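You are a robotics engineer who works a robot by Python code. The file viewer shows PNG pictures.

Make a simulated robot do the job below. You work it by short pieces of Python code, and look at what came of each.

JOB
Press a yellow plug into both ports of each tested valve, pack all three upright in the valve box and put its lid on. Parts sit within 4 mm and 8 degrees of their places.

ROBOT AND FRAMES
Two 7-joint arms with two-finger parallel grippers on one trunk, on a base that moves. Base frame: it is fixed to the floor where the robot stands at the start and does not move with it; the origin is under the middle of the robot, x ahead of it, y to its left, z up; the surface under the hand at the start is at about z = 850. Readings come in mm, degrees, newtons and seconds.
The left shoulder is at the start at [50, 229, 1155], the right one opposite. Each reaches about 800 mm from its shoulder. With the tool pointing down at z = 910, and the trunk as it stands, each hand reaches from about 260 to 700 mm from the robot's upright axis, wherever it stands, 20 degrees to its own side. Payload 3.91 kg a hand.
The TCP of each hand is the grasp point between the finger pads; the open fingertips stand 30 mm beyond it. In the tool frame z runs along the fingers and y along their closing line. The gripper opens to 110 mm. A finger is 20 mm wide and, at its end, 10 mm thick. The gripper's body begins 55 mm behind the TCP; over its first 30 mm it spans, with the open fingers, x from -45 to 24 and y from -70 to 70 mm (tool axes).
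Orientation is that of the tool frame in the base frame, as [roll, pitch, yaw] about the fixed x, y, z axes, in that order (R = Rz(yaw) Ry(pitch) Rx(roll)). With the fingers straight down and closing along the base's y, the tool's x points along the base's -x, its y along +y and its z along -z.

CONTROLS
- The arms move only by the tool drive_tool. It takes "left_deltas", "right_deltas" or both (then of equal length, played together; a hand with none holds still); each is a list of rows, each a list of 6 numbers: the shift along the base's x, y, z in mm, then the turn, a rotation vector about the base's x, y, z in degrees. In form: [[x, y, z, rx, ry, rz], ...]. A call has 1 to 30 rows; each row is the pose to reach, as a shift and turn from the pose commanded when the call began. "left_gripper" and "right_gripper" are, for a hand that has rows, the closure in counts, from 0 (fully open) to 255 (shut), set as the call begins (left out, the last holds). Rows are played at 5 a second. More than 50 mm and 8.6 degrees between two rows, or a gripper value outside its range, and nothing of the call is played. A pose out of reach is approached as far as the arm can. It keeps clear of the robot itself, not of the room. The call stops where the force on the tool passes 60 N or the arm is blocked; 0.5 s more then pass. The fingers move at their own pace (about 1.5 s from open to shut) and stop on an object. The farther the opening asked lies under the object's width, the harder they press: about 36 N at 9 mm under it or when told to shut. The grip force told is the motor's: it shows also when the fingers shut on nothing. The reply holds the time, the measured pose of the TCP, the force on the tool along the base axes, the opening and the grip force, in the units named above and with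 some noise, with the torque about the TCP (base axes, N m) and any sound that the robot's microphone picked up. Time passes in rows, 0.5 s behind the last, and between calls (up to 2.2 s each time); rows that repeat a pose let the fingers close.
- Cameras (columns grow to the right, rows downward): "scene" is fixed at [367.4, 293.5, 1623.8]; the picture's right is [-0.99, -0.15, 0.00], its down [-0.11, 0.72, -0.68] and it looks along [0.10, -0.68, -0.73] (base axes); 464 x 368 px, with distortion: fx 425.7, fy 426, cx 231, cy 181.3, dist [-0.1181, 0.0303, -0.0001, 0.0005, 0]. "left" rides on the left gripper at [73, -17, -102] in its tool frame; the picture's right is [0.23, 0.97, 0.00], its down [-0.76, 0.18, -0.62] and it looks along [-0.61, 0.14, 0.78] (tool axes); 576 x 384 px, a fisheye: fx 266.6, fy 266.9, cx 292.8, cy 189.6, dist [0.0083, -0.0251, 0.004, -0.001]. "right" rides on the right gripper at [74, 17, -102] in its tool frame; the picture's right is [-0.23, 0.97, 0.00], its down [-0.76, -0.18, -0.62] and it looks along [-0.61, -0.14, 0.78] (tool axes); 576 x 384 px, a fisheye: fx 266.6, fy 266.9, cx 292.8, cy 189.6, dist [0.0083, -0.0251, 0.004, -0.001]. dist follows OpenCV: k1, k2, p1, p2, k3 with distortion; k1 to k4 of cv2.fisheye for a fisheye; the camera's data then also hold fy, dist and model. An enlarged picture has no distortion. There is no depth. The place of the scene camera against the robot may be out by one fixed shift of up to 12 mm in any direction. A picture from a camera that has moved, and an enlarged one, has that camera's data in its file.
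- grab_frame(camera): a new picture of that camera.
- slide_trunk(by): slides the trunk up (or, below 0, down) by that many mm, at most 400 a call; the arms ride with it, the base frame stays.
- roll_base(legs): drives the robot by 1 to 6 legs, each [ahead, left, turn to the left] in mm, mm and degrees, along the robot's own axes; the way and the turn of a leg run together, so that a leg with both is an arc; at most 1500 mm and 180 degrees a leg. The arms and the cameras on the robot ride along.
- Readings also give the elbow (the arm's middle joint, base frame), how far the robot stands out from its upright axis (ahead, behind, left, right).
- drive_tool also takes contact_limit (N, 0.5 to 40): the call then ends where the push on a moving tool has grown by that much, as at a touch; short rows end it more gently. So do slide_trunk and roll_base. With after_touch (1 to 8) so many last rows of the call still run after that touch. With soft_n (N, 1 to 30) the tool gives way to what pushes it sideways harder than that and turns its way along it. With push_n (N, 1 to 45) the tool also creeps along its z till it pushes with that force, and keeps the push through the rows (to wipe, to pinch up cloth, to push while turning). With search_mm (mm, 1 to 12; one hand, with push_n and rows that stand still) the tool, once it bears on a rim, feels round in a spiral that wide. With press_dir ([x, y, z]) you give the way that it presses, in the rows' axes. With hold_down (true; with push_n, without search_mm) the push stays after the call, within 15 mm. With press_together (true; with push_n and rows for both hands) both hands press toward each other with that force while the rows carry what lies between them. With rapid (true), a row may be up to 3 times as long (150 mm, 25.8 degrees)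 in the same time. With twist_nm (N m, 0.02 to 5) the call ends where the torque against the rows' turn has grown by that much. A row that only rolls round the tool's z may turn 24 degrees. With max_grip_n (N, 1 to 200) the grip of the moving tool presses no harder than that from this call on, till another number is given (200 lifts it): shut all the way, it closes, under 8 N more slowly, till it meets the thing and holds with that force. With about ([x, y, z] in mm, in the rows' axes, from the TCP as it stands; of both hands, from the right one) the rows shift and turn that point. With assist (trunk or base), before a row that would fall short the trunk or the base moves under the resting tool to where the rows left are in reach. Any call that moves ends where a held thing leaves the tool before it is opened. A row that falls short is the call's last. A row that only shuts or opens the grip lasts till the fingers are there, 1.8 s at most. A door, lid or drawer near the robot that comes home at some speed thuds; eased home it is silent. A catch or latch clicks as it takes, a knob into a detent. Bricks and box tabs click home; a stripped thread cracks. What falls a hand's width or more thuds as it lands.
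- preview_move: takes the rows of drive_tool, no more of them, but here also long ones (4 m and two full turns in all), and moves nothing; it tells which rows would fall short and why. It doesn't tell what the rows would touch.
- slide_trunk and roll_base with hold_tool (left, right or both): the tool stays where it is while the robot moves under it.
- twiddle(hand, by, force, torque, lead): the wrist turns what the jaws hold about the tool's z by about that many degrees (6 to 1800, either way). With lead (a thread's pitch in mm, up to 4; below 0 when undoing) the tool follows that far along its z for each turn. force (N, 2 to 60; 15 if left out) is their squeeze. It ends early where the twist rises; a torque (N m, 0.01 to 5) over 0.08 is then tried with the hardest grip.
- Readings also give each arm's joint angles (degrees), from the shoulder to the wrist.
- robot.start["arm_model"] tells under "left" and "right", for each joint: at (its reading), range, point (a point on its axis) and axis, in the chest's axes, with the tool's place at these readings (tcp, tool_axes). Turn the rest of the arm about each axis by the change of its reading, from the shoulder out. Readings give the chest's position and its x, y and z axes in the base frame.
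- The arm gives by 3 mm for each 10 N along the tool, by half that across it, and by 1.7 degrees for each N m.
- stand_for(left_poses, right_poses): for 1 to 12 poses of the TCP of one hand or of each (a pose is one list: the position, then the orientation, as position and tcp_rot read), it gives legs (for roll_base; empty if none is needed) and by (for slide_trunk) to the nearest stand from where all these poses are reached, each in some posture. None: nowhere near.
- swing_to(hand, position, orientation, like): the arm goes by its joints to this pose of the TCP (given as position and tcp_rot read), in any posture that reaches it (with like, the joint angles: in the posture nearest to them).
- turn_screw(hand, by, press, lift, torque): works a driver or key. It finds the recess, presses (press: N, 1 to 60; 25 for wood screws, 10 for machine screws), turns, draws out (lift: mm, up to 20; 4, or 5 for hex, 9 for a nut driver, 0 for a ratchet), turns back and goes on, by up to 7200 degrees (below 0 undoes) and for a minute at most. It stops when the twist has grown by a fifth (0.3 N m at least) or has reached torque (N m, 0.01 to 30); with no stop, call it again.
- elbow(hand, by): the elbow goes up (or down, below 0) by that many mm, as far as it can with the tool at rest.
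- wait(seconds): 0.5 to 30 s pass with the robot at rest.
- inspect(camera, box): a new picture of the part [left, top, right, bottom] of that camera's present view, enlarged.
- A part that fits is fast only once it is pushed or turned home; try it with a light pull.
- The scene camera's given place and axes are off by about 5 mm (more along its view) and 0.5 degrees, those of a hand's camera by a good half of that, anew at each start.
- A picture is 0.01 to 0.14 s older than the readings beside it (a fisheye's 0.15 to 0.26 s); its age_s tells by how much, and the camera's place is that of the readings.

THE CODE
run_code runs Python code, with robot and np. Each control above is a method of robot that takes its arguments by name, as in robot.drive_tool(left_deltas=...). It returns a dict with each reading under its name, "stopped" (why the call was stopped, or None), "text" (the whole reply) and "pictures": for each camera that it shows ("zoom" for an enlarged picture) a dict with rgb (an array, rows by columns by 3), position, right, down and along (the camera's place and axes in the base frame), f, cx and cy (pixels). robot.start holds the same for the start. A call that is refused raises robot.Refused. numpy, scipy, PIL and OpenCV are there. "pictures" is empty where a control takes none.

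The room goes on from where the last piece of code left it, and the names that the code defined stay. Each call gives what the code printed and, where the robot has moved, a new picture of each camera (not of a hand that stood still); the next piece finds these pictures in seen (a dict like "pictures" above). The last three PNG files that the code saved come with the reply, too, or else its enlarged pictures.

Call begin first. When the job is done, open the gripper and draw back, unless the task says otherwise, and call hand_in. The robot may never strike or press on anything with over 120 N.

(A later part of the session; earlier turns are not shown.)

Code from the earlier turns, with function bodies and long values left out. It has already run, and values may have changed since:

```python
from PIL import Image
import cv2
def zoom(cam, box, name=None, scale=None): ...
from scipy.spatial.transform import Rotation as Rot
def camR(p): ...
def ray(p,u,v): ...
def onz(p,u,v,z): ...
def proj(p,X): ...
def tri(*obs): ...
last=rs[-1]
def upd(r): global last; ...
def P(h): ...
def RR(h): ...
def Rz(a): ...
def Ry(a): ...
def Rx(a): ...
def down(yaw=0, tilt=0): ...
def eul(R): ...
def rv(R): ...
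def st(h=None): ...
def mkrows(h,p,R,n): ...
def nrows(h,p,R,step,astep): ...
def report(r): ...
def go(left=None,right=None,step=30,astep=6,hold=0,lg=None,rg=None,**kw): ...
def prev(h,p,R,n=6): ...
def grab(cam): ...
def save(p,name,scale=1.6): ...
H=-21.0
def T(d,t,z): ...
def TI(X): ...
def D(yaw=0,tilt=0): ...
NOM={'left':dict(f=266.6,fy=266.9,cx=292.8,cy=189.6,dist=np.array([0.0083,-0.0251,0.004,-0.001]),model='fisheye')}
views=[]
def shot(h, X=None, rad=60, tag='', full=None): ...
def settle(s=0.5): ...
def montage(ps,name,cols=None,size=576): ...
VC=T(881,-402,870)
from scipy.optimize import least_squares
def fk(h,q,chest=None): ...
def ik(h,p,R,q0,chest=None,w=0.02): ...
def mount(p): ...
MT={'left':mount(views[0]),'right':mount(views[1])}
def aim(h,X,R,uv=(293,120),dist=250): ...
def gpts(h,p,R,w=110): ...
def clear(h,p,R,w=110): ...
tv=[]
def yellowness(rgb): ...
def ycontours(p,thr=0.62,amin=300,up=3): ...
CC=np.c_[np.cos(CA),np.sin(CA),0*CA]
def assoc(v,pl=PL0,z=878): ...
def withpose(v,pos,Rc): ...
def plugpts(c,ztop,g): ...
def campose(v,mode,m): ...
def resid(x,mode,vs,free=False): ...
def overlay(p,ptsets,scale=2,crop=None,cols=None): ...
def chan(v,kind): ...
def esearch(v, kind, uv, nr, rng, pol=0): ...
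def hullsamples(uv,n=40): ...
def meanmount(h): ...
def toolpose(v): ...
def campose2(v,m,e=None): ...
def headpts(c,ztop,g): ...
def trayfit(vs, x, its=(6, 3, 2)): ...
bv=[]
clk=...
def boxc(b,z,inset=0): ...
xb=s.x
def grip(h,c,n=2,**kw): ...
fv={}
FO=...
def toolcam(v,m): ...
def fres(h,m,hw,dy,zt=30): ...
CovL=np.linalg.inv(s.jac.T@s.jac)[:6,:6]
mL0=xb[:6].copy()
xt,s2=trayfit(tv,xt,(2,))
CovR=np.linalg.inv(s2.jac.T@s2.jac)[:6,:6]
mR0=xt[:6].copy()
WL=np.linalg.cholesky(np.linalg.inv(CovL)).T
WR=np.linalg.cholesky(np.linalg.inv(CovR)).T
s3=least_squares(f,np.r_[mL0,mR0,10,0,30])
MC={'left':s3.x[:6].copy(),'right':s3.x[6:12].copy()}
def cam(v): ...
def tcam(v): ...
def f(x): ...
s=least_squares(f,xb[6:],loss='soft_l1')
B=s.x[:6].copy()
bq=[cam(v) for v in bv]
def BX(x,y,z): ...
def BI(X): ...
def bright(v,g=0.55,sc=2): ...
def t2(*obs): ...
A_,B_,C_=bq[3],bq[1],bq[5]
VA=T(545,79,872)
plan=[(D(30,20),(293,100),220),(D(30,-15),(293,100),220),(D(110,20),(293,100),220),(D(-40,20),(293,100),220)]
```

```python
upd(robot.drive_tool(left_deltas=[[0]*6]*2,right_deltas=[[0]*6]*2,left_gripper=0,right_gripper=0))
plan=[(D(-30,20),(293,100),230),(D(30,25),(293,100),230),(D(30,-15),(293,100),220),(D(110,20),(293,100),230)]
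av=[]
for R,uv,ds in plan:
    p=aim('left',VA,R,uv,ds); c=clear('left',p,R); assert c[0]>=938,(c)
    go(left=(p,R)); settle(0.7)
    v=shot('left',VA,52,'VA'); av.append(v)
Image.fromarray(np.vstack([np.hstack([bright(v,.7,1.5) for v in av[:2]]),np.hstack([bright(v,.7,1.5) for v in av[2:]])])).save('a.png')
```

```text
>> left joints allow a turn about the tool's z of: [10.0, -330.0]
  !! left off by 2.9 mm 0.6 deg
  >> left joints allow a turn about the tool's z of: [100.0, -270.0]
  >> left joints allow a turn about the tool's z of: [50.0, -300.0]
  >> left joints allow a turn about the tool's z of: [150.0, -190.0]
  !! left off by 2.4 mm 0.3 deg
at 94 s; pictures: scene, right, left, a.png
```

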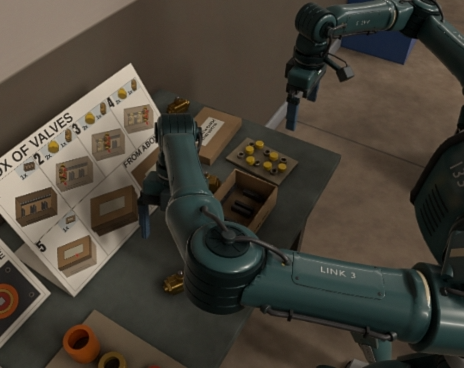

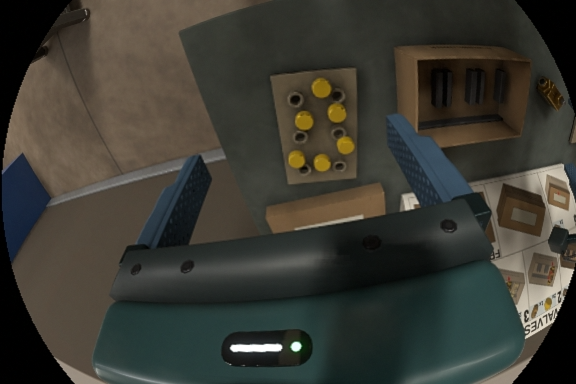

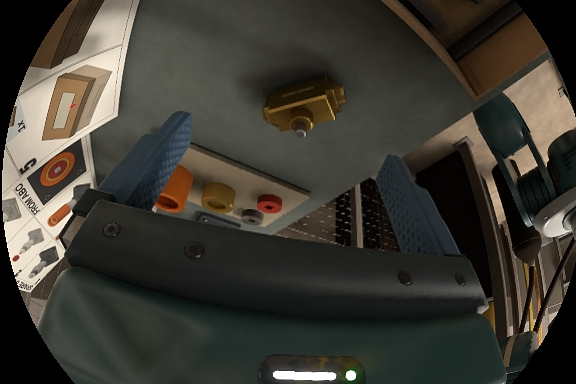

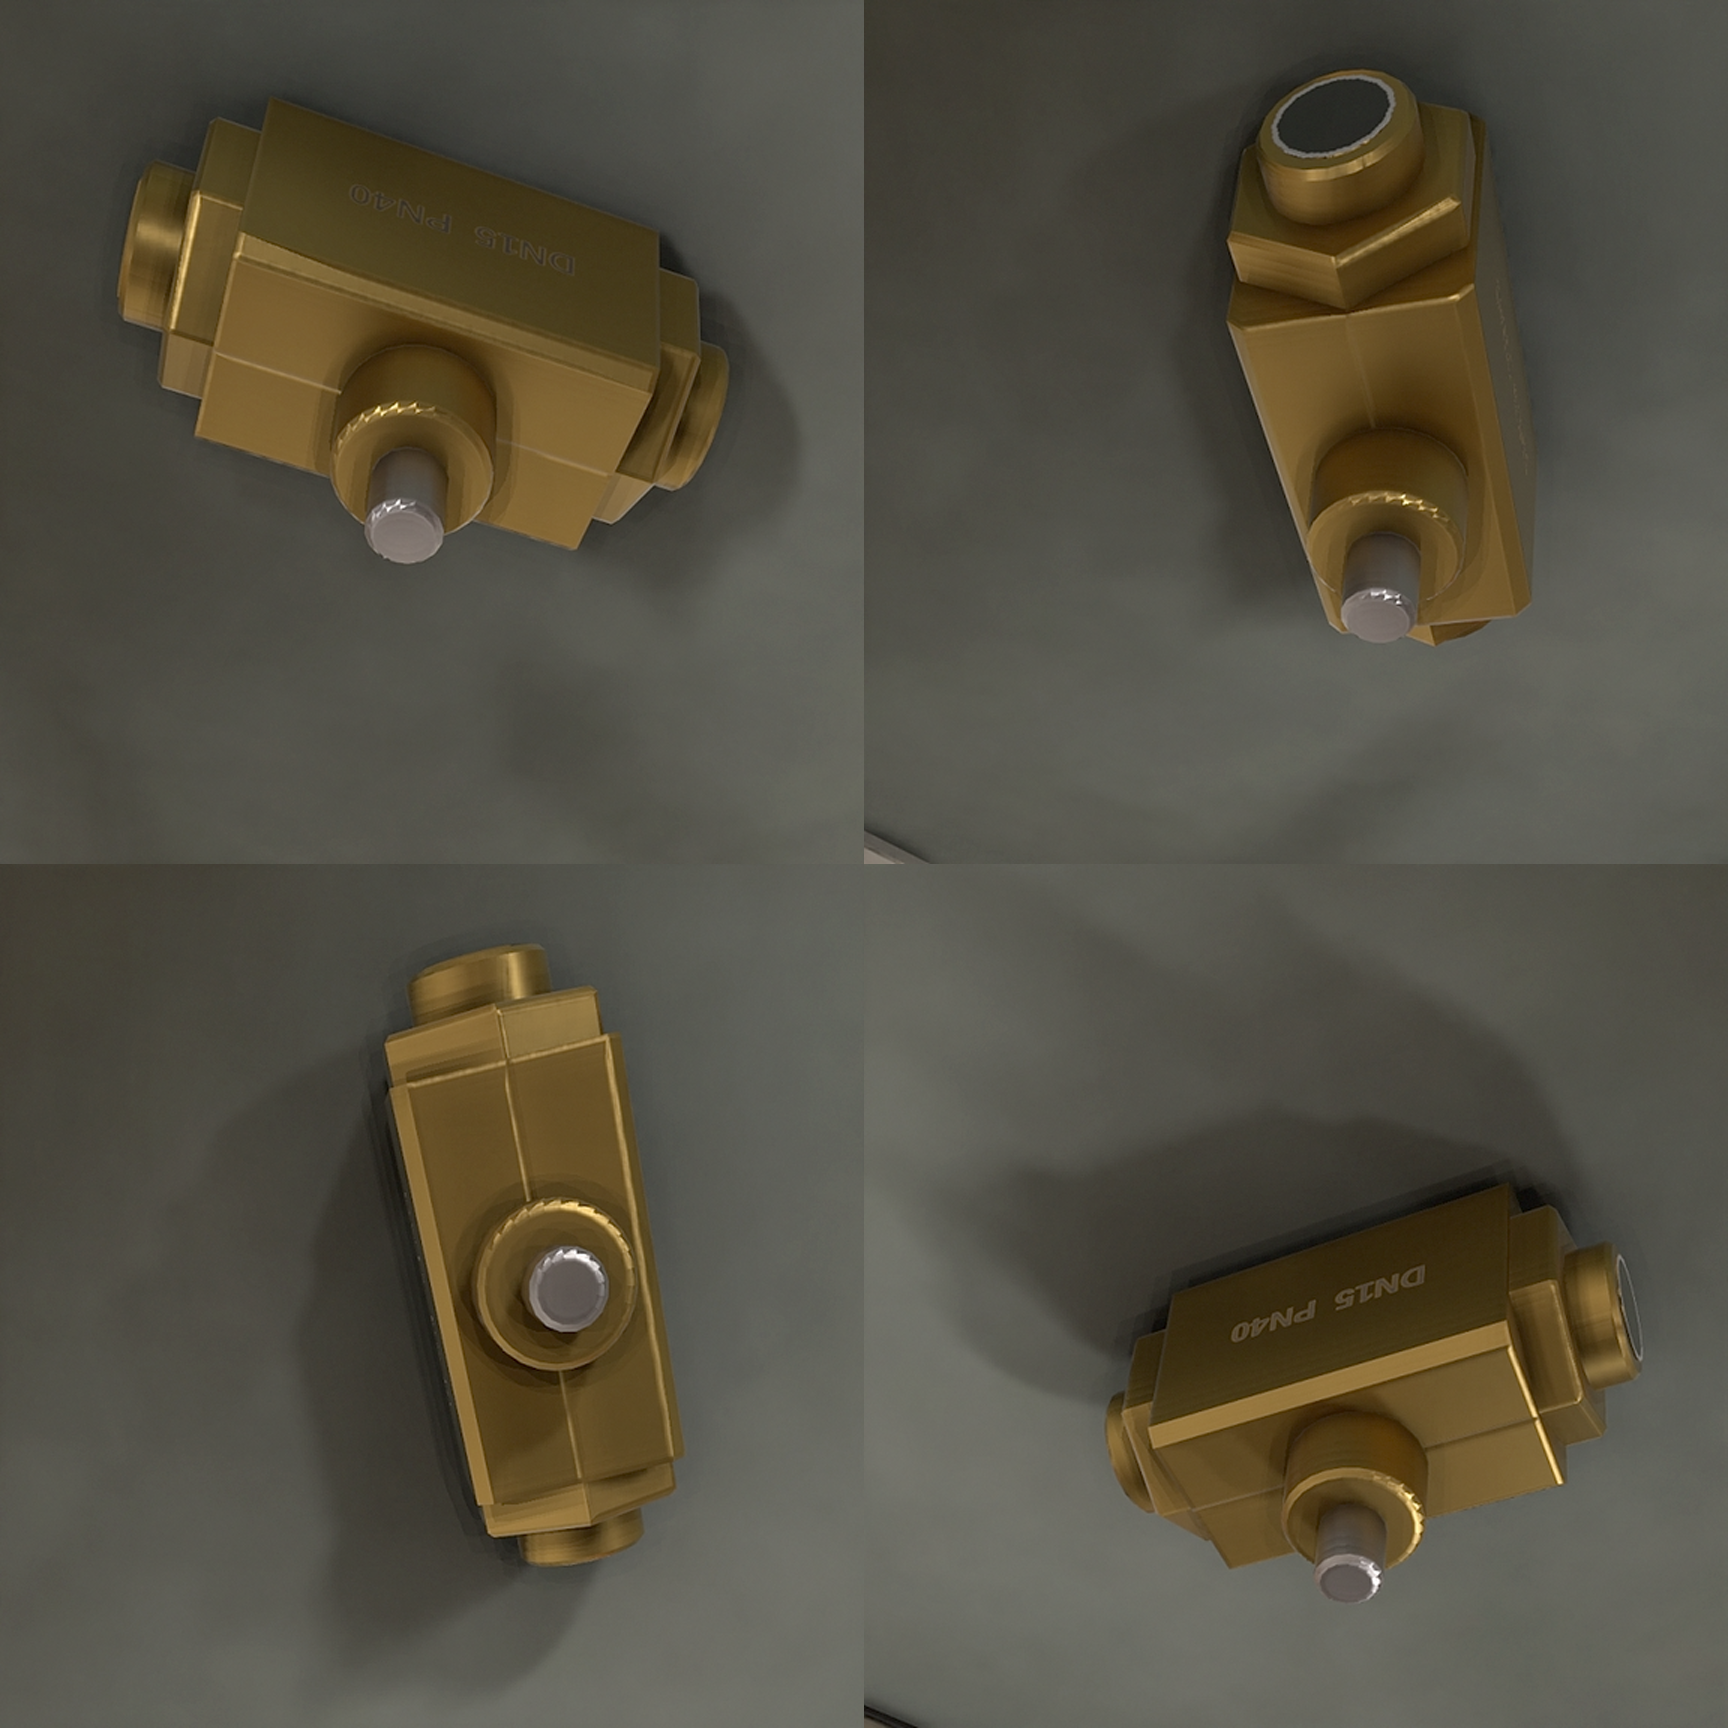

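```python
aq=[cam(v) for v in av]; OFF=[(0,0),(864,0),(0,864),(864,864)]
def t4(d):
    X,e=tri(*[(aq[k],(u-OFF[k][0]+.5)/1.5-.5,(v-OFF[k][1]+.5)/1.5-.5) for k,(u,v) in d.items()]); return X,e
K=dict(stem={0:(404,535),1:(1377,619),2:(569,1291),3:(1348,1583)},
 cn={0:(217,354),1:(1347,314),2:(508,1060),3:(1535,1419)},cf={0:(610,474),2:(581,1480),3:(1192,1510)},
 tnl={0:(237,254),1:(1460,297),2:(609,1037),3:(1561,1482)},tnr={0:(196,435),1:(1243,332),2:(410,1083),3:(1509,1345)},
 bnl={0:(273,97),1:(1484,120)},snl={0:(242,233),1:(1474,285),2:(622,1036)},snr={1:(1227,320),2:(390,1089),3:(1506,1321)},
 port={1:(1333,116),3:(1629,1307)},hexn={0:(172,331),1:(1336,262),2:(498,1010)})
X={k:t4(d) for k,d in K.items()}
c=(X['cn'][0]+X['cf'][0])/2; ax=X['cf'][0]-X['cn'][0]; ya=np.degrees(np.arctan2(ax[1],ax[0])); print(TI(c),ya-H)
for k,(x,e) in X.items(): print(k,(x-[c[0],c[1],0])@Rz(ya),e)
```

```text
[530.32  84.46 882.23] 55.54475303628006
stem [  0.     0.03 903.36] [0.58, 0.23, 0.21, 0.22]
cn [-24.6    0.   882.32] [0.86, 0.5, 0.44, 0.04]
cf [ 24.6    0.   882.14] [0.4, 0.41, 0.12]
tnl [-24.59  12.21 881.6 ] [0.61, 0.32, 0.3, 0.26]
tnr [-24.7  -11.81 882.41] [0.6, 0.16, 0.5, 0.27]
bnl [-24.4   13.35 851.58] [0.34, 0.34]
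snl [-24.54  13.9  880.37] [0.56, 0.4, 0.27]
snr [-24.96 -13.81 880.09] [0.06, 0.09, 0.05]
port [-37.21  -0.14 865.95] [0.06, 0.06]
hexn [-30.03  -0.   880.9 ] [0.74, 0.48, 0.41]
at 94 s; pictures: none, as the robot has not moved
```

```python
VAc=np.array([c[0],c[1],866.]); VAyaw=ya
go(left=(T(500,60,1060),D(50,0)))
LID=T(734,-339,872); MID=T(790,-360,870)
plan=[(D(0,15),(293,110),330,MID),(D(-30,20),(293,110),340,MID),(D(-80,-25),(293,100),300,LID),(D(0,0),(293,150),300,LID)]
for R,uv,ds,X_ in plan:
    p=aim('right',X_,R,uv,ds); q,e,m=ik('right',p,R,last['right_joint angles'])
    print(TI(p),clear('right',p,R),q,round(e,1),round(m))
```

```text
>> left joints allow a turn about the tool's z of: [90.0, -250.0]
[ 694.33 -349.93 1056.14] (1025, None) [  97.6    22.12  -89.95   50.57  -93.63   83.57 -151.07] 0.0 21
[ 693.2  -291.54 1054.62] (1023, 93) [  98.95   12.07  -94.52   48.94 -100.07   85.91 -112.87] 0.0 29
[ 748.72 -392.45 1045.47] (1014, None) [  94.25   11.72  -81.69    7.52  -74.73   87.88 -100.58] 52.1 6
[ 661.1  -322.22 1029.14] (999, None) [  95.32   15.15  -89.74   41.76  -87.8    94.92 -153.  ] 0.0 19
at 97 s; pictures: scene, left
```

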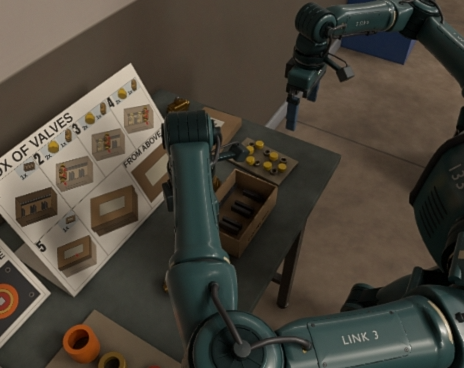

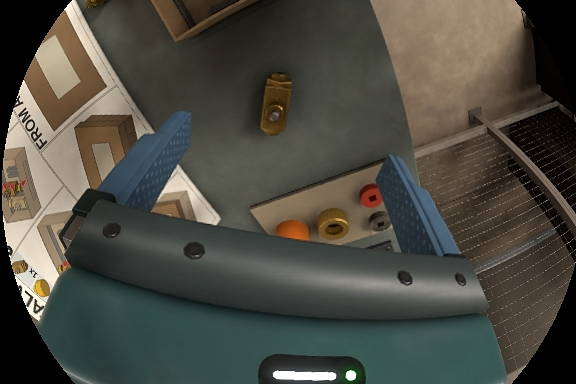

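```python
lv=[];cv_=[]
for p,R in [(T(600,-330,1000),D(0,10)),(T(680,-430,1020),D(-15,15)),(T(690,-310,1020),D(-35,10))]:
    print(clear('right',p,R))
    go(right=(p,R)); settle(0.7); f=grab('right')
    lv.append(shot('right',LID,125,'lid',f)); cv_.append(shot('right',VC,60,'VC',f)); shot('right',None,0,'full',f)
Image.fromarray(np.vstack([np.hstack([bright(v,.7,1) for v in lv]),np.hstack([bright(v,.7,1) for v in cv_])])).save('a.png')
```

```text
(969, None)
  >> right joints allow a turn about the tool's z of: [300.0, -40.0]
(988, None)
  >> right joints allow a turn about the tool's z of: [310.0, -30.0]
(989, 108)
  >> right joints allow a turn about the tool's z of: [290.0, -50.0]
at 103 s; pictures: scene, right, a.png
```

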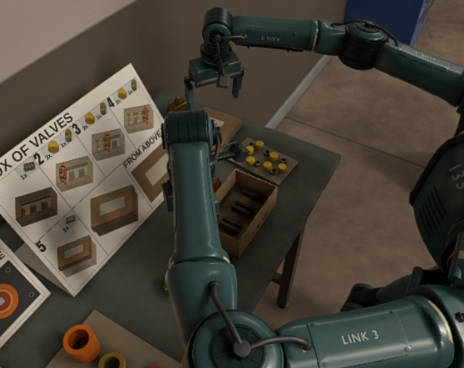

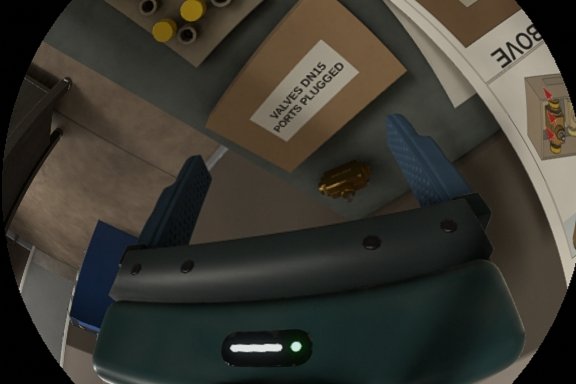

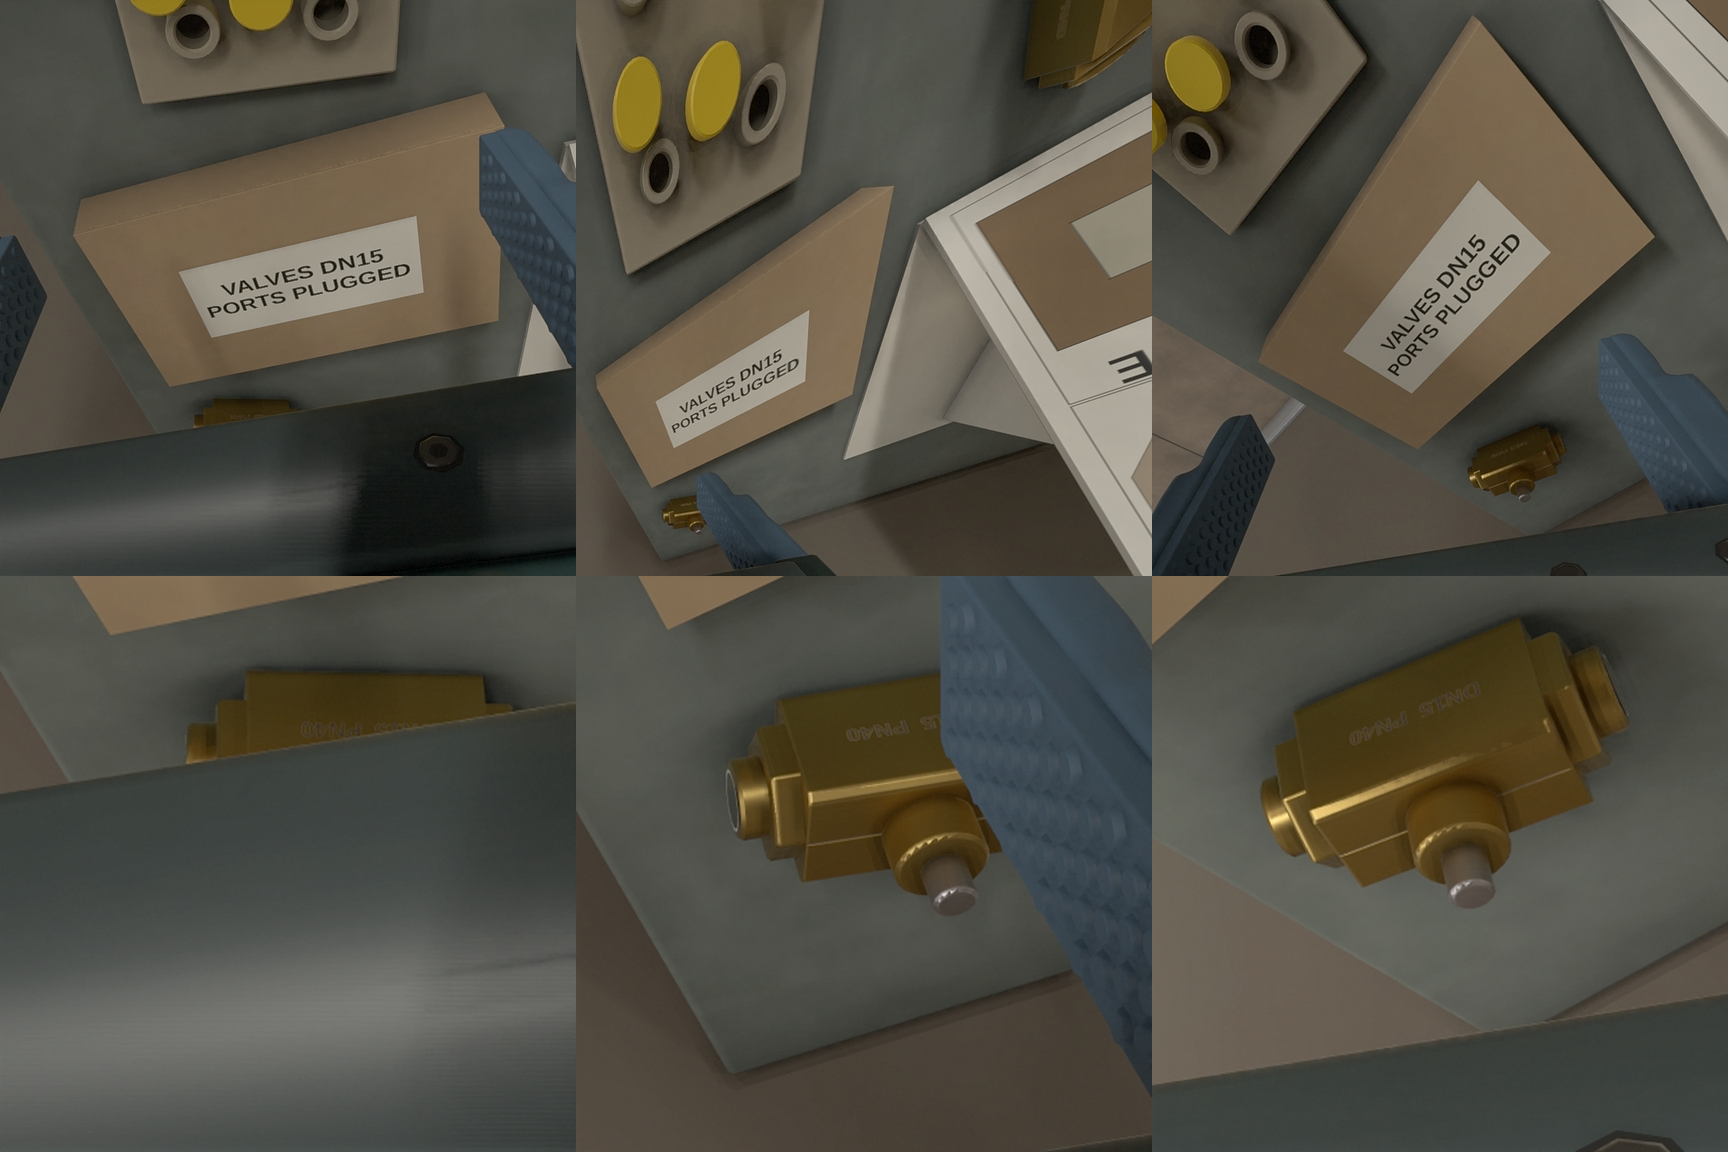

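```python
lq=[cam(v) for v in lv]; cq=[cam(v) for v in cv_]
def tl(d,qs=lq,oy=0):
    X,e=tri(*[(qs[k],u-576*k,v-oy) for k,(u,v) in d.items()]); return TI(X),e
LC=[tl({0:(74,236),1:(596,381),2:(1259,360)}),tl({1:(893,186),2:(1477,17)}),tl({0:(498,320),1:(852,395),2:(1654,237)}),tl({0:(170,387),1:(652,487),2:(1418,448)})]
for a in LC: print(a)
Cn=np.array([a[0] for a in LC]); print('sides',[np.linalg.norm(Cn[i]-Cn[(i+1)%4]) for i in range(4)],Cn.mean(0))
print('bottom',tl({0:(485,93),1:(862,187)}))
print('board',TI(onz(lq[1],927-576,222,850)),TI(onz(lq[1],845-576,459,850)),TI(onz(lq[1],945-576,420,850)))
print('C stem',tl({1:(955,900),2:(1471,892)},cq,576),tl({1:(803,880),2:(1363,886)},cq,576),TI(onz(cq[2],1592-1152,800-576,882)),TI(onz(cq[2],1363-1152,886-576,882)))
print('table corner',TI(onz(cq[1],733-576,1073-576,850)), TI(onz(lq[0],0,183,850)))
print('tray',TI(onz(lq[0],142,103,858)),TI(onz(lq[0],396,71,858)),tl({0:(142,103),1:(628,274),2:(1230,234)}))
print('socket',tl({0:(192,32),1:(659,173),2:(1197,148)}))
```

```text
(array([ 666.96, -416.95,  877.48]), [1.08, 2.42, 1.68])
(array([ 659.31, -237.22,  876.74]), [1.05, 1.05])
(array([ 778.3 , -231.33,  876.82]), [0.5, 0.66, 0.39])
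(array([ 786.44, -412.19,  877.13]), [0.46, 0.21, 0.28])
sides [np.float64(179.89473816042945), np.float64(119.13660841042083), np.float64(181.04273567709612), np.float64(119.5792047237937)] [ 722.75 -324.42  877.04]
bottom (array([ 660.44, -236.54,  850.73]), [0.04, 0.04])
board [ 696.61 -194.94  850.  ] [ 887.22 -202.06  850.  ] [ 883.22 -116.    850.  ]
C stem (array([ 858.68, -381.43,  903.65]), [0.01, 0.01]) (array([ 862.97, -408.64,  882.71]), [0.2, 0.2]) [ 878.89 -362.02  882.  ] [ 864.   -409.32  882.  ]
table corner [ 977.67 -451.95  850.  ] [ 651.42 -450.23  850.  ]
tray [ 626.12 -372.78  858.  ] [ 637.65 -273.32  858.  ] (array([ 626.01, -372.05,  859.33]), [0.67, 0.75, 0.08])
socket (array([ 599.95, -344.08,  867.77]), [0.14, 0.13, 0.11])
at 103 s; pictures: none, as the robot has not moved
```

```python
def onplane(p,u,v,n,d0):
    o,d=ray(p,u,v); n=np.array(n,float); return o+d*(d0-o@n)/(d@n)
q=tcam(fv['left',255,0])
for u,v in [(1340,720),(1318,800),(1310,845),(1281,850),(1262,950),(1225,1150),(1530,760),(1547,885),(1603,912),(1612,1030),(1642,1150)]:
    print(onplane(q,u-1152,v-576,[1,0,0],10))
qf=dict(NOM['left']); qf.update({k:q[k] for k in('position','right','down','along')})
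for u,v in [(251,222),(335,238),(247,230),(337,241)]: print('full',onplane(qf,u,v,[1,0,0],10))
def cnt(w): return int(round(255*(1-w/110.)))
def now(h):
    # best estimate of the tool pose from the two independent readings
    v=shot(h,None,0,'now'); views.pop(); return toolpose(v)
def rel(h,dp=(0,0,0),dr=(0,0,0),n=None,hold=0,g=None,step=15,**kw):
    dp=np.array(dp,float); dr=np.array(dr,float)
    n=n or max(1,int(np.ceil(max(np.linalg.norm(dp)/step,np.linalg.norm(dr)/5))))
    rows=[list(map(float,np.r_[dp*s,dr*s])) for s in np.arange(1,n+1)/n]; rows+=[rows[-1]]*hold
    a={h+'_deltas':rows}; a.update(kw)
    if g is not None: a[h+'_gripper']=g
    r=upd(robot.drive_tool(**a)); report(r); return r
def fine(h,p,R,**kw):
    p0,R0=now(h); dp=np.array(p)-p0; dr=rv(R@R0.T)
    print('  fine',h,dp,dr); return rel(h,dp,dr,**kw)
go(right=(T(500,-330,1040),D(0,0)))
Rg=down(VAyaw); pg=np.r_[VAc[:2],883.]
go(left=(pg+[0,0,75],Rg),lg=cnt(50)); settle(); fine('left',pg+[0,0,60],Rg); settle()
v=shot('left',VAc,55,'pre'); q=cam(v)
def valve_edges():
    E=[]
    for sx in(-1,1):
        E.append(([sx*24.8,-12,16],[sx*24.8,12,16]))
    for sy in(-1,1):
        E.append(([-24.8,sy*14,14],[24.8,sy*14,14])); E.append(([-24.8,sy*14,-14],[24.8,sy*14,-14]))
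    E.append(([-24.8,0,16],[24.8,0,16]))
    return E
def circ(c,n,r,k=36):
    n=np.array(n,float); a=np.cross(n,[0.3,0.5,0.81]); a/=np.linalg.norm(a); b=np.cross(n,a); t=np.linspace(0,2*np.pi,k,endpoint=False)
    return np.array(c,float)+r*(np.outer(np.cos(t),a)+np.outer(np.sin(t),b))
VM=np.vstack([np.linspace(a,b,25) for a,b in valve_edges()]+[circ([0,0,37.4],[0,0,1],3.3),circ([37.2,0,0],[1,0,0],6.5),circ([-37.2,0,0],[1,0,0],6.5)])
Image.fromarray(overlay(v,[proj(q,VM@Rz(VAyaw).T+VAc)],1.6)).save('a.png'); st('left')
```

```text
[ 10.   -10.19  25.54]
[ 10.   -11.21   9.63]
[ 10.   -11.35   2.08]
[ 10.   -13.61   0.42]
[ 10.   -13.74 -13.65]
[ 10.   -13.87 -34.87]
[10.    8.6  25.81]
[10.    8.93  3.41]
[10.   13.66  0.94]
[ 10.    12.82 -15.24]
[ 10.    13.66 -28.06]
full [ 10.   -13.99 -39.38]
full [ 10.    13.42 -40.39]
full [ 10.   -14.8  -42.97]
full [ 10.    13.98 -41.58]
  >> right joints allow a turn about the tool's z of: [290.0, -50.0]
  >> left joints allow a turn about the tool's z of: [90.0, -250.0]
  !! left off by 2.9 mm 0.5 deg
  fine left [  0.49   0.92 -18.38] [-0.01 -0.53  0.24]
  >> left joints allow a turn about the tool's z of: [90.0, -250.0]
left [ 524.8 -109.5  942.1] [-179.6    0.2 -145.3] F [-0.13, -0.48, 0.15] w 50.1 g 0.0 q [92.0, 45.8, -98.6, 92.8, -89.2, 82.5, -77.8]
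at 108 s; pictures: scene, right, left, a.png
```

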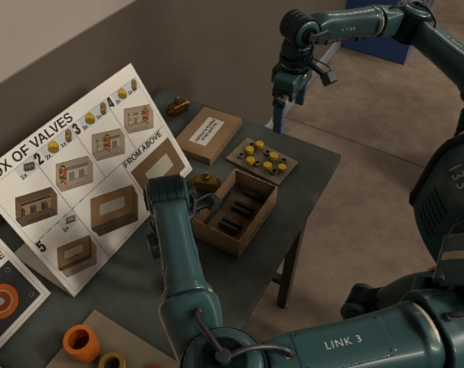

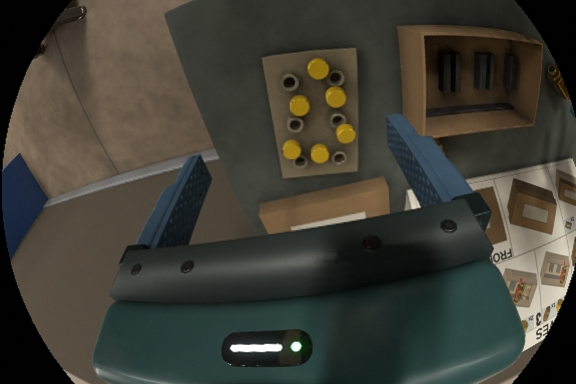

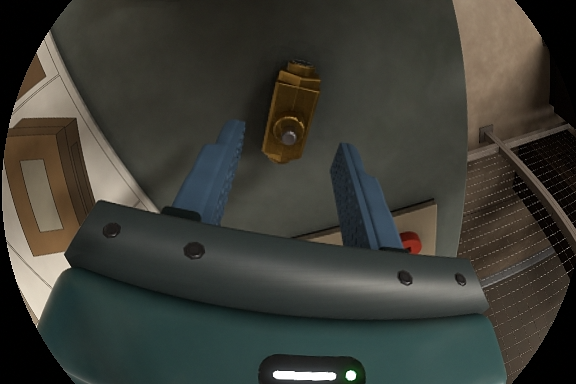

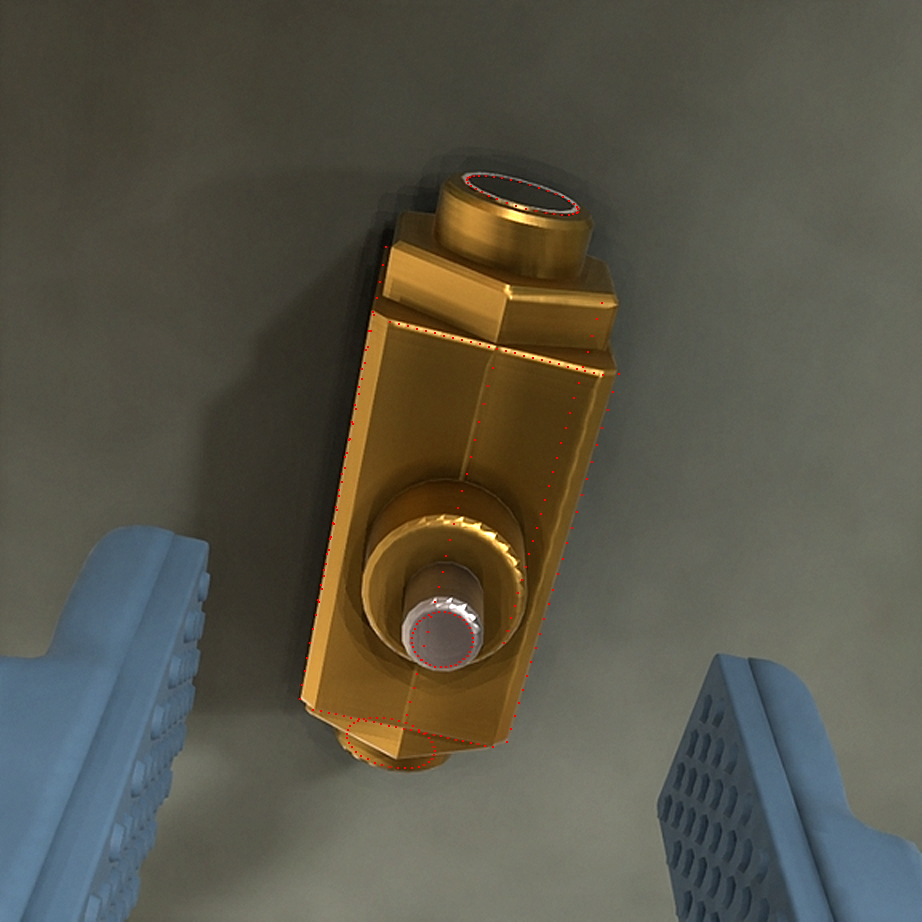

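```python
fine('left',pg+[0,0,1],Rg,contact_limit=8); settle(); st('left')
r=grip('left',255,3); st('left')
r=rel('left',[0,0,60]); settle(1); st('left'); print(r['left_wrist_torque'])
v=shot('left',P('left')+RR('left')@[0,0,17],55,'held')
Vt=np.array([0,0,18.]); RVt=np.diag([-1.,1,-1])
Image.fromarray(overlay(v,[proj(tcam(v),VM@RVt.T+Vt)],1.6)).save('a.png')
```

```text
fine left [  0.25  -1.33 -57.57] [ 0.18  0.34 -0.13]
  >> left joints allow a turn about the tool's z of: [90.0, -250.0]
left [ 524.1 -112.   882.4] [ 179.8   -0.1 -145.5] F [-0.05, -0.22, -0.45] w 50.1 g 0.1 q [89.0, 43.8, -103.5, 90.4, -90.8, 75.9, -77.8]
  >> left joints allow a turn about the tool's z of: [90.0, -250.0]
left [ 524.1 -112.   882.4] [ 179.8   -0.1 -145.5] F [-0.25, 0.26, -0.17] w 28.3 g 35.9 q [89.0, 43.8, -103.5, 90.4, -90.8, 75.9, -77.8]
  >> left joints allow a turn about the tool's z of: [90.0, -250.0]
left [ 526.  -109.8  942. ] [ 179.7   -0.1 -145.5] F [0.12, 0.15, -4.15] w 28.3 g 35.8 q [94.4, 45.3, -100.5, 92.4, -87.2, 82.7, -78.0]
[0.01, 0.03, 0.04]
at 115 s; pictures: scene, left, a.png
```

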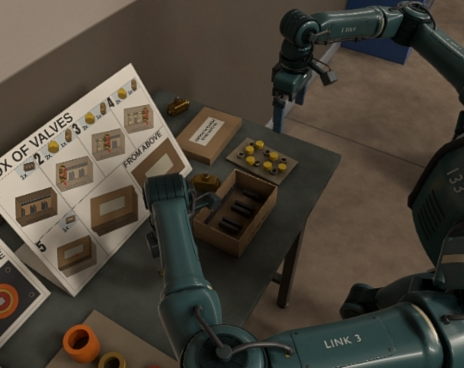

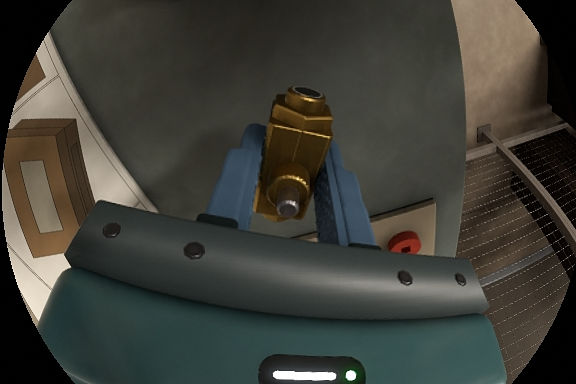

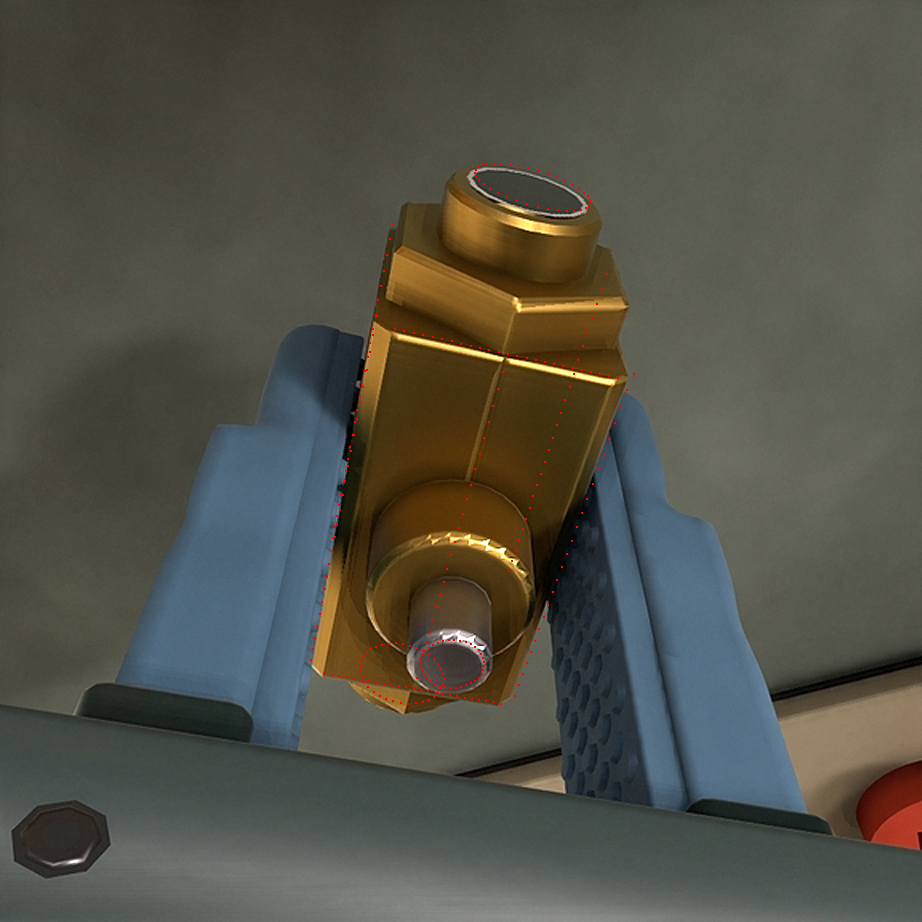

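```python
def fitplugs(vs,pl,zt=877.8,g=(10.37,11.0,0.8),its=(7,3,2),idx=None,freez=False):
    idx=list(range(len(pl))) if idx is None else idx; pl=np.array(pl,float).copy(); qs=[cam(v) for v in vs]; out={}
    for i in idx:
        x=np.r_[pl[i],zt]
        for rng in its:
            obs=[]
            for v,q in zip(vs,qs):
                pts,nr=hullsamples(proj(q,headpts(T(x[0],x[1],0),x[2],g)),40)
                e,s=esearch(v,'y',pts,nr,rng,-1); ok=s>4
                if ok.sum()>5: obs.append((q,nr[ok],(e[ok]*nr[ok]).sum(1)))
            fu=lambda x: np.concatenate([((proj(q,headpts(T(x[0],x[1],0),x[2],g))@nr.T).max(0)-d) for q,nr,d in obs]+[[(x[2]-zt)*(0.1 if freez else 30)]])
            s=least_squares(fu,x,loss='cauchy',f_scale=0.7); x=s.x
        out[i]=(x,float(np.median(np.abs(s.fun))))
    return out
for k,v in enumerate(tv): v['e']=xt[28+6*k:34+6*k]
o=fitplugs(tv,xt[12:24].reshape(6,2),freez=True)
for i in o: print(i,o[i])
PL=np.array([o[i][0][:2] for i in range(6)])
q=cam(tv[3]); SK=np.array([TI(onz(q,u-576,v-576,868))[:2] for u,v in [(793,754),(941,735),(822,912),(961,897),(848,1051),(979,1039)]]); print(SK)
def fclear(i,yaw,w,rem):
    Rm=Rz(yaw)[:2,:2]; best=[]
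    for obs,r in (([PL[j] for j in rem if j!=i],10.4),(SK,9.5)):
        m=99
        for c in obs:
            l=(c-PL[i])@Rm; dx=max(abs(l[0])-10,0); dy=max(abs(abs(l[1])-(w/2+5))-5,0); m=min(m,np.hypot(dx,dy)-r)
        best.append(round(m,1))
    return best
for i in range(6):
    print(i,{y:fclear(i,y,31,range(i,6)) for y in range(30,-150,-15)})
```

```text
0 (array([ 490.86, -301.47,  877.95]), 0.2507977364907674)
1 (array([ 524.96, -289.13,  878.32]), 0.5252894257455)
2 (array([ 526.82, -328.69,  877.97]), 0.23867278862181251)
3 (array([ 571.13, -284.67,  878.09]), 0.5246836166189155)
4 (array([ 578.47, -349.66,  878.03]), 0.2335292985143127)
5 (array([ 591.16, -318.38,  878.13]), 0.25594967303726435)
[[ 500.05 -333.13]
 [ 505.17 -285.52]
 [ 549.93 -338.83]
 [ 555.02 -290.95]
 [ 600.33 -344.41]
 [ 605.3  -296.25]]
0 {30: [np.float64(7.3), np.float64(-3.0)], 15: [np.float64(10.0), np.float64(-2.0)], 0: [np.float64(13.9), np.float64(-5.2)], -15: [np.float64(9.3), np.float64(-9.5)], -30: [np.float64(3.2), np.float64(-9.5)], -45: [np.float64(-1.3), np.float64(-9.5)], -60: [np.float64(-0.2), np.float64(-9.5)], -75: [np.float64(0.2), np.float64(-7.8)], -90: [np.float64(-1.5), np.float64(-3.4)], -105: [np.float64(1.2), np.float64(1.3)], -120: [np.float64(7.3), np.float64(3.3)], -135: [np.float64(8.8), np.float64(-2.7)]}
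1 {30: [np.float64(2.3), np.float64(-3.6)], 15: [np.float64(2.8), np.float64(1.2)], 0: [np.float64(3.7), np.float64(5.9)], -15: [np.float64(2.0), np.float64(7.6)], -30: [np.float64(3.4), np.float64(3.0)], -45: [np.float64(8.9), np.float64(-1.8)], -60: [np.float64(8.7), np.float64(-6.5)], -75: [np.float64(9.8), np.float64(-9.5)], -90: [np.float64(10.3), np.float64(-9.5)], -105: [np.float64(8.6), np.float64(-9.5)], -120: [np.float64(10.5), np.float64(-9.5)], -135: [np.float64(6.7), np.float64(-8.1)]}
2 {30: [np.float64(20.1), np.float64(-4.6)], 15: [np.float64(25.0), np.float64(0.2)], 0: [np.float64(28.6), np.float64(4.7)], -15: [np.float64(25.2), np.float64(5.8)], -30: [np.float64(24.9), np.float64(1.5)], -45: [np.float64(26.6), np.float64(-3.7)], -60: [np.float64(24.7), np.float64(-9.5)], -75: [np.float64(19.9), np.float64(-8.0)], -90: [np.float64(18.0), np.float64(-9.4)], -105: [np.float64(19.4), np.float64(-9.5)], -120: [np.float64(19.3), np.float64(-9.5)], -135: [np.float64(18.0), np.float64(-9.5)]}
3 {30: [np.float64(3.3), np.float64(4.4)], 15: [np.float64(1.9), np.float64(5.9)], 0: [np.float64(2.6), np.float64(1.6)], -15: [np.float64(7.8), np.float64(-2.9)], -30: [np.float64(13.8), np.float64(-7.3)], -45: [np.float64(18.2), np.float64(-9.5)], -60: [np.float64(22.4), np.float64(-9.5)], -75: [np.float64(17.8), np.float64(-9.5)], -90: [np.float64(13.3), np.float64(-9.5)], -105: [np.float64(7.2), np.float64(-7.9)], -120: [np.float64(2.3), np.float64(-3.7)], -135: [np.float64(2.1), np.float64(-0.4)]}
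4 {30: [np.float64(6.2), np.float64(-0.2)], 15: [np.float64(0.0), np.float64(5.3)], 0: [np.float64(-4.0), np.float64(6.2)], -15: [np.float64(-2.4), np.float64(1.4)], -30: [np.float64(-2.5), np.float64(-3.2)], -45: [np.float64(-4.0), np.float64(-7.8)], -60: [np.float64(0.4), np.float64(-9.5)], -75: [np.float64(6.5), np.float64(-9.5)], -90: [np.float64(11.1), np.float64(-9.5)], -105: [np.float64(15.7), np.float64(-8.8)], -120: [np.float64(15.4), np.float64(-4.9)], -135: [np.float64(10.8), np.float64(-6.1)]}
5 {30: [99, np.float64(-7.9)], 15: [99, np.float64(-7.5)], 0: [99, np.float64(-9.0)], -15: [99, np.float64(-9.5)], -30: [99, np.float64(-8.8)], -45: [99, np.float64(-9.4)], -60: [99, np.float64(-7.4)], -75: [99, np.float64(-1.8)], -90: [99, np.float64(2.7)], -105: [99, np.float64(3.3)], -120: [99, np.float64(-1.5)], -135: [99, np.float64(-7.6)]}
at 115 s; pictures: none, as the robot has not moved
```

```python
def over_plug(i,yaw,name='a.png'):
    R=D(yaw,0); p=T(*PL[i],898.0)
    go(right=(p+[0,0,70],R),rg=cnt(29.5)); settle(); fine('right',p+[0,0,22],R); settle(0.7)
    v=shot('right',T(*PL[i],876),45,'preplug'); o=fitplugs([v],PL,idx=[i])[i]
    tp,tR=toolpose(v); X=T(*o[0][:2],878); print('plug seen at',o,'vs',PL[i],'in tool',(X-tp)@tR)
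    Image.fromarray(overlay(v,[proj(cam(v),headpts(T(*o[0][:2],0),878,(10.37,11,.8))),proj(cam(v),headpts(T(*PL[i],0),878,(10.37,11,.8)))[:72]],1.6)).save(name)
    return X,tp,tR,R
go(left=(T(500,60,1030),D(55,0)))
pp=over_plug(0,-115); st()
```

```text
>> left joints allow a turn about the tool's z of: [100.0, -250.0]
  !! left off by 2.6 mm 0.2 deg
  >> right joints allow a turn about the tool's z of: [170.0, -170.0]
  fine right [  0.2    0.57 -48.2 ] [-0.1  -0.12  0.02]
  >> right joints allow a turn about the tool's z of: [170.0, -170.0]
plug seen at (array([ 490.57, -300.97,  877.8 ]), 0.1898516768688978) vs [ 490.86 -301.47] in tool [ 1.16  0.24 41.7 ]
left [ 488.3 -124.7 1029.6] [-180.    0. -146.] F [0.22, -0.08, -4.24] w 28.3 g 36.1 q [103.7, 45.3, -96.4, 99.2, -80.0, 91.8, -71.6]
right [ 348.3 -457.8  919.5] [-179.9    0.    44. ] F [0.08, -0.06, -0.15] w 29.0 g 0.1 q [87.0, 39.3, -94.1, 101.4, -93.3, 84.5, -2.4]
at 123 s; pictures: scene, right, left, a.png
```

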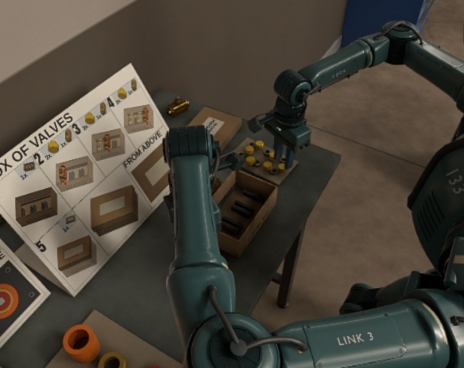

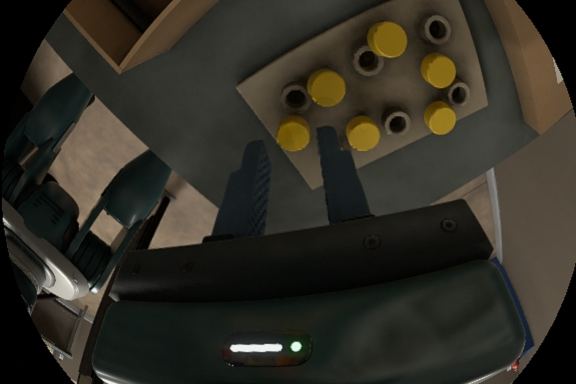

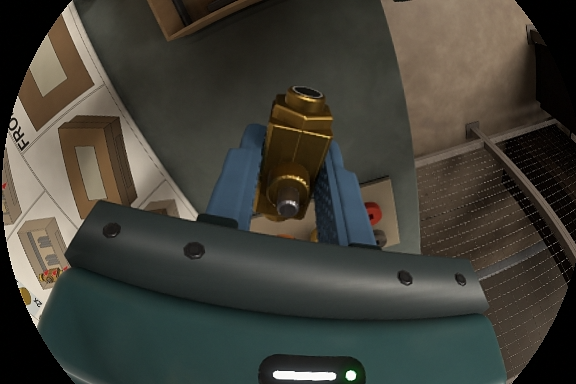

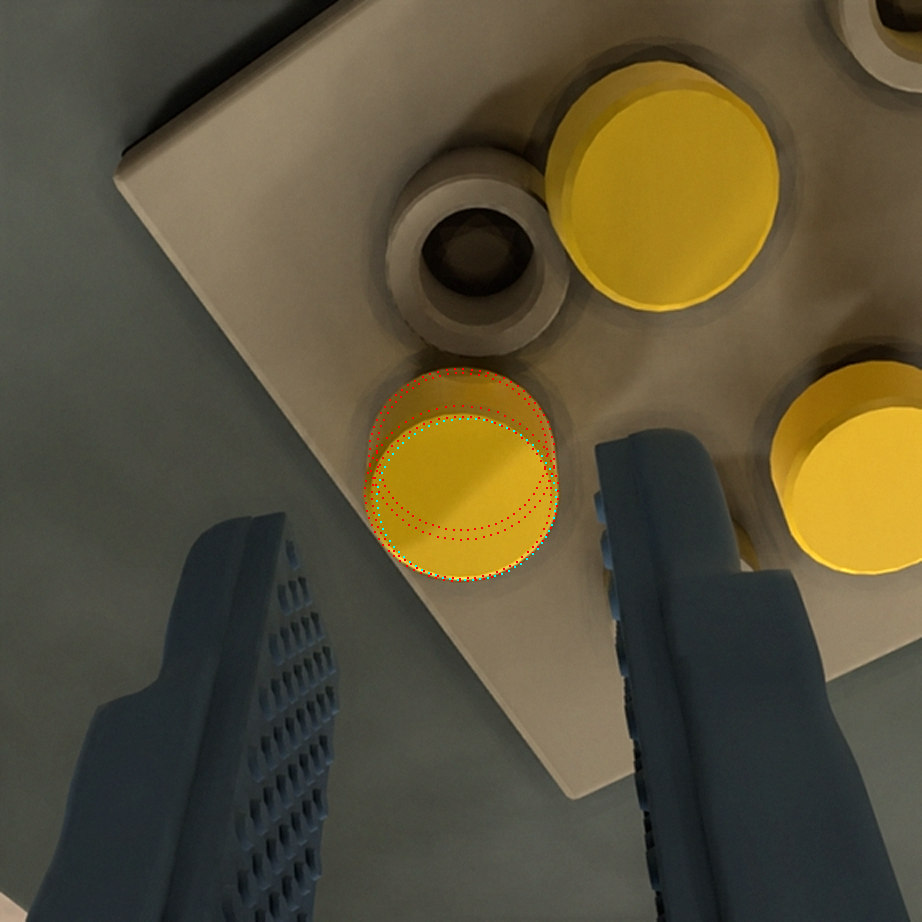

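```python
def take_plug(pp,name='a.png'):
    X,tp,tR,R=pp
    r=rel('right',X+[0,0,20.5]-tp,rv(R@tR.T),n=5,contact_limit=4); settle()
    if r['stopped']: print('STOPPED',r['stopped']); return None
    st('right'); grip('right',255,3); st('right')
    rel('right',[0,0,50],n=4); settle(0.7); st('right')
    v=shot('right',P('right')+RR('right')@[0,0,28],30,'plugheld')
    return v
def plugmodel(c,Rm,g=(10.37,11,.8),stem=None):
    # c: centre of the head's outer face; Rm[:,2]: towards the stem
    pts=headpts(np.zeros(3),0,g)*[1,1,-1]
    if stem: pts=np.vstack([pts,CC*stem[0]+[0,0,g[1]+stem[1]]])
    return pts@Rm.T+c
v=take_plug(pp)
Image.fromarray(overlay(v,[proj(tcam(v),plugmodel(np.array([0,0,20.5]),np.eye(3)))],1.6)).save('a.png')
```

```text
>> right joints allow a turn about the tool's z of: [170.0, -170.0]
right [ 351.4 -456.6  898.6] [-179.9    0.    44.1] F [0.26, 0.01, -0.09] w 29.0 g 0.1 q [84.9, 38.5, -95.1, 100.2, -95.3, 82.5, -2.6]
  >> right joints allow a turn about the tool's z of: [170.0, -170.0]
right [ 351.6 -456.4  898.6] [179.8   0.2  44. ] F [-0.2, -0.11, 0.24] w 19.5 g 36.7 q [85.0, 38.3, -95.2, 100.3, -95.7, 82.7, -2.2]
  >> right joints allow a turn about the tool's z of: [170.0, -170.0]
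right [ 352.2 -455.9  947.6] [179.8   0.2  44. ] F [0.16, 0.0, -0.01] w 19.5 g 35.7 q [89.5, 38.8, -92.0, 101.6, -91.2, 87.9, -2.0]
at 127 s; pictures: scene, right, a.png
```

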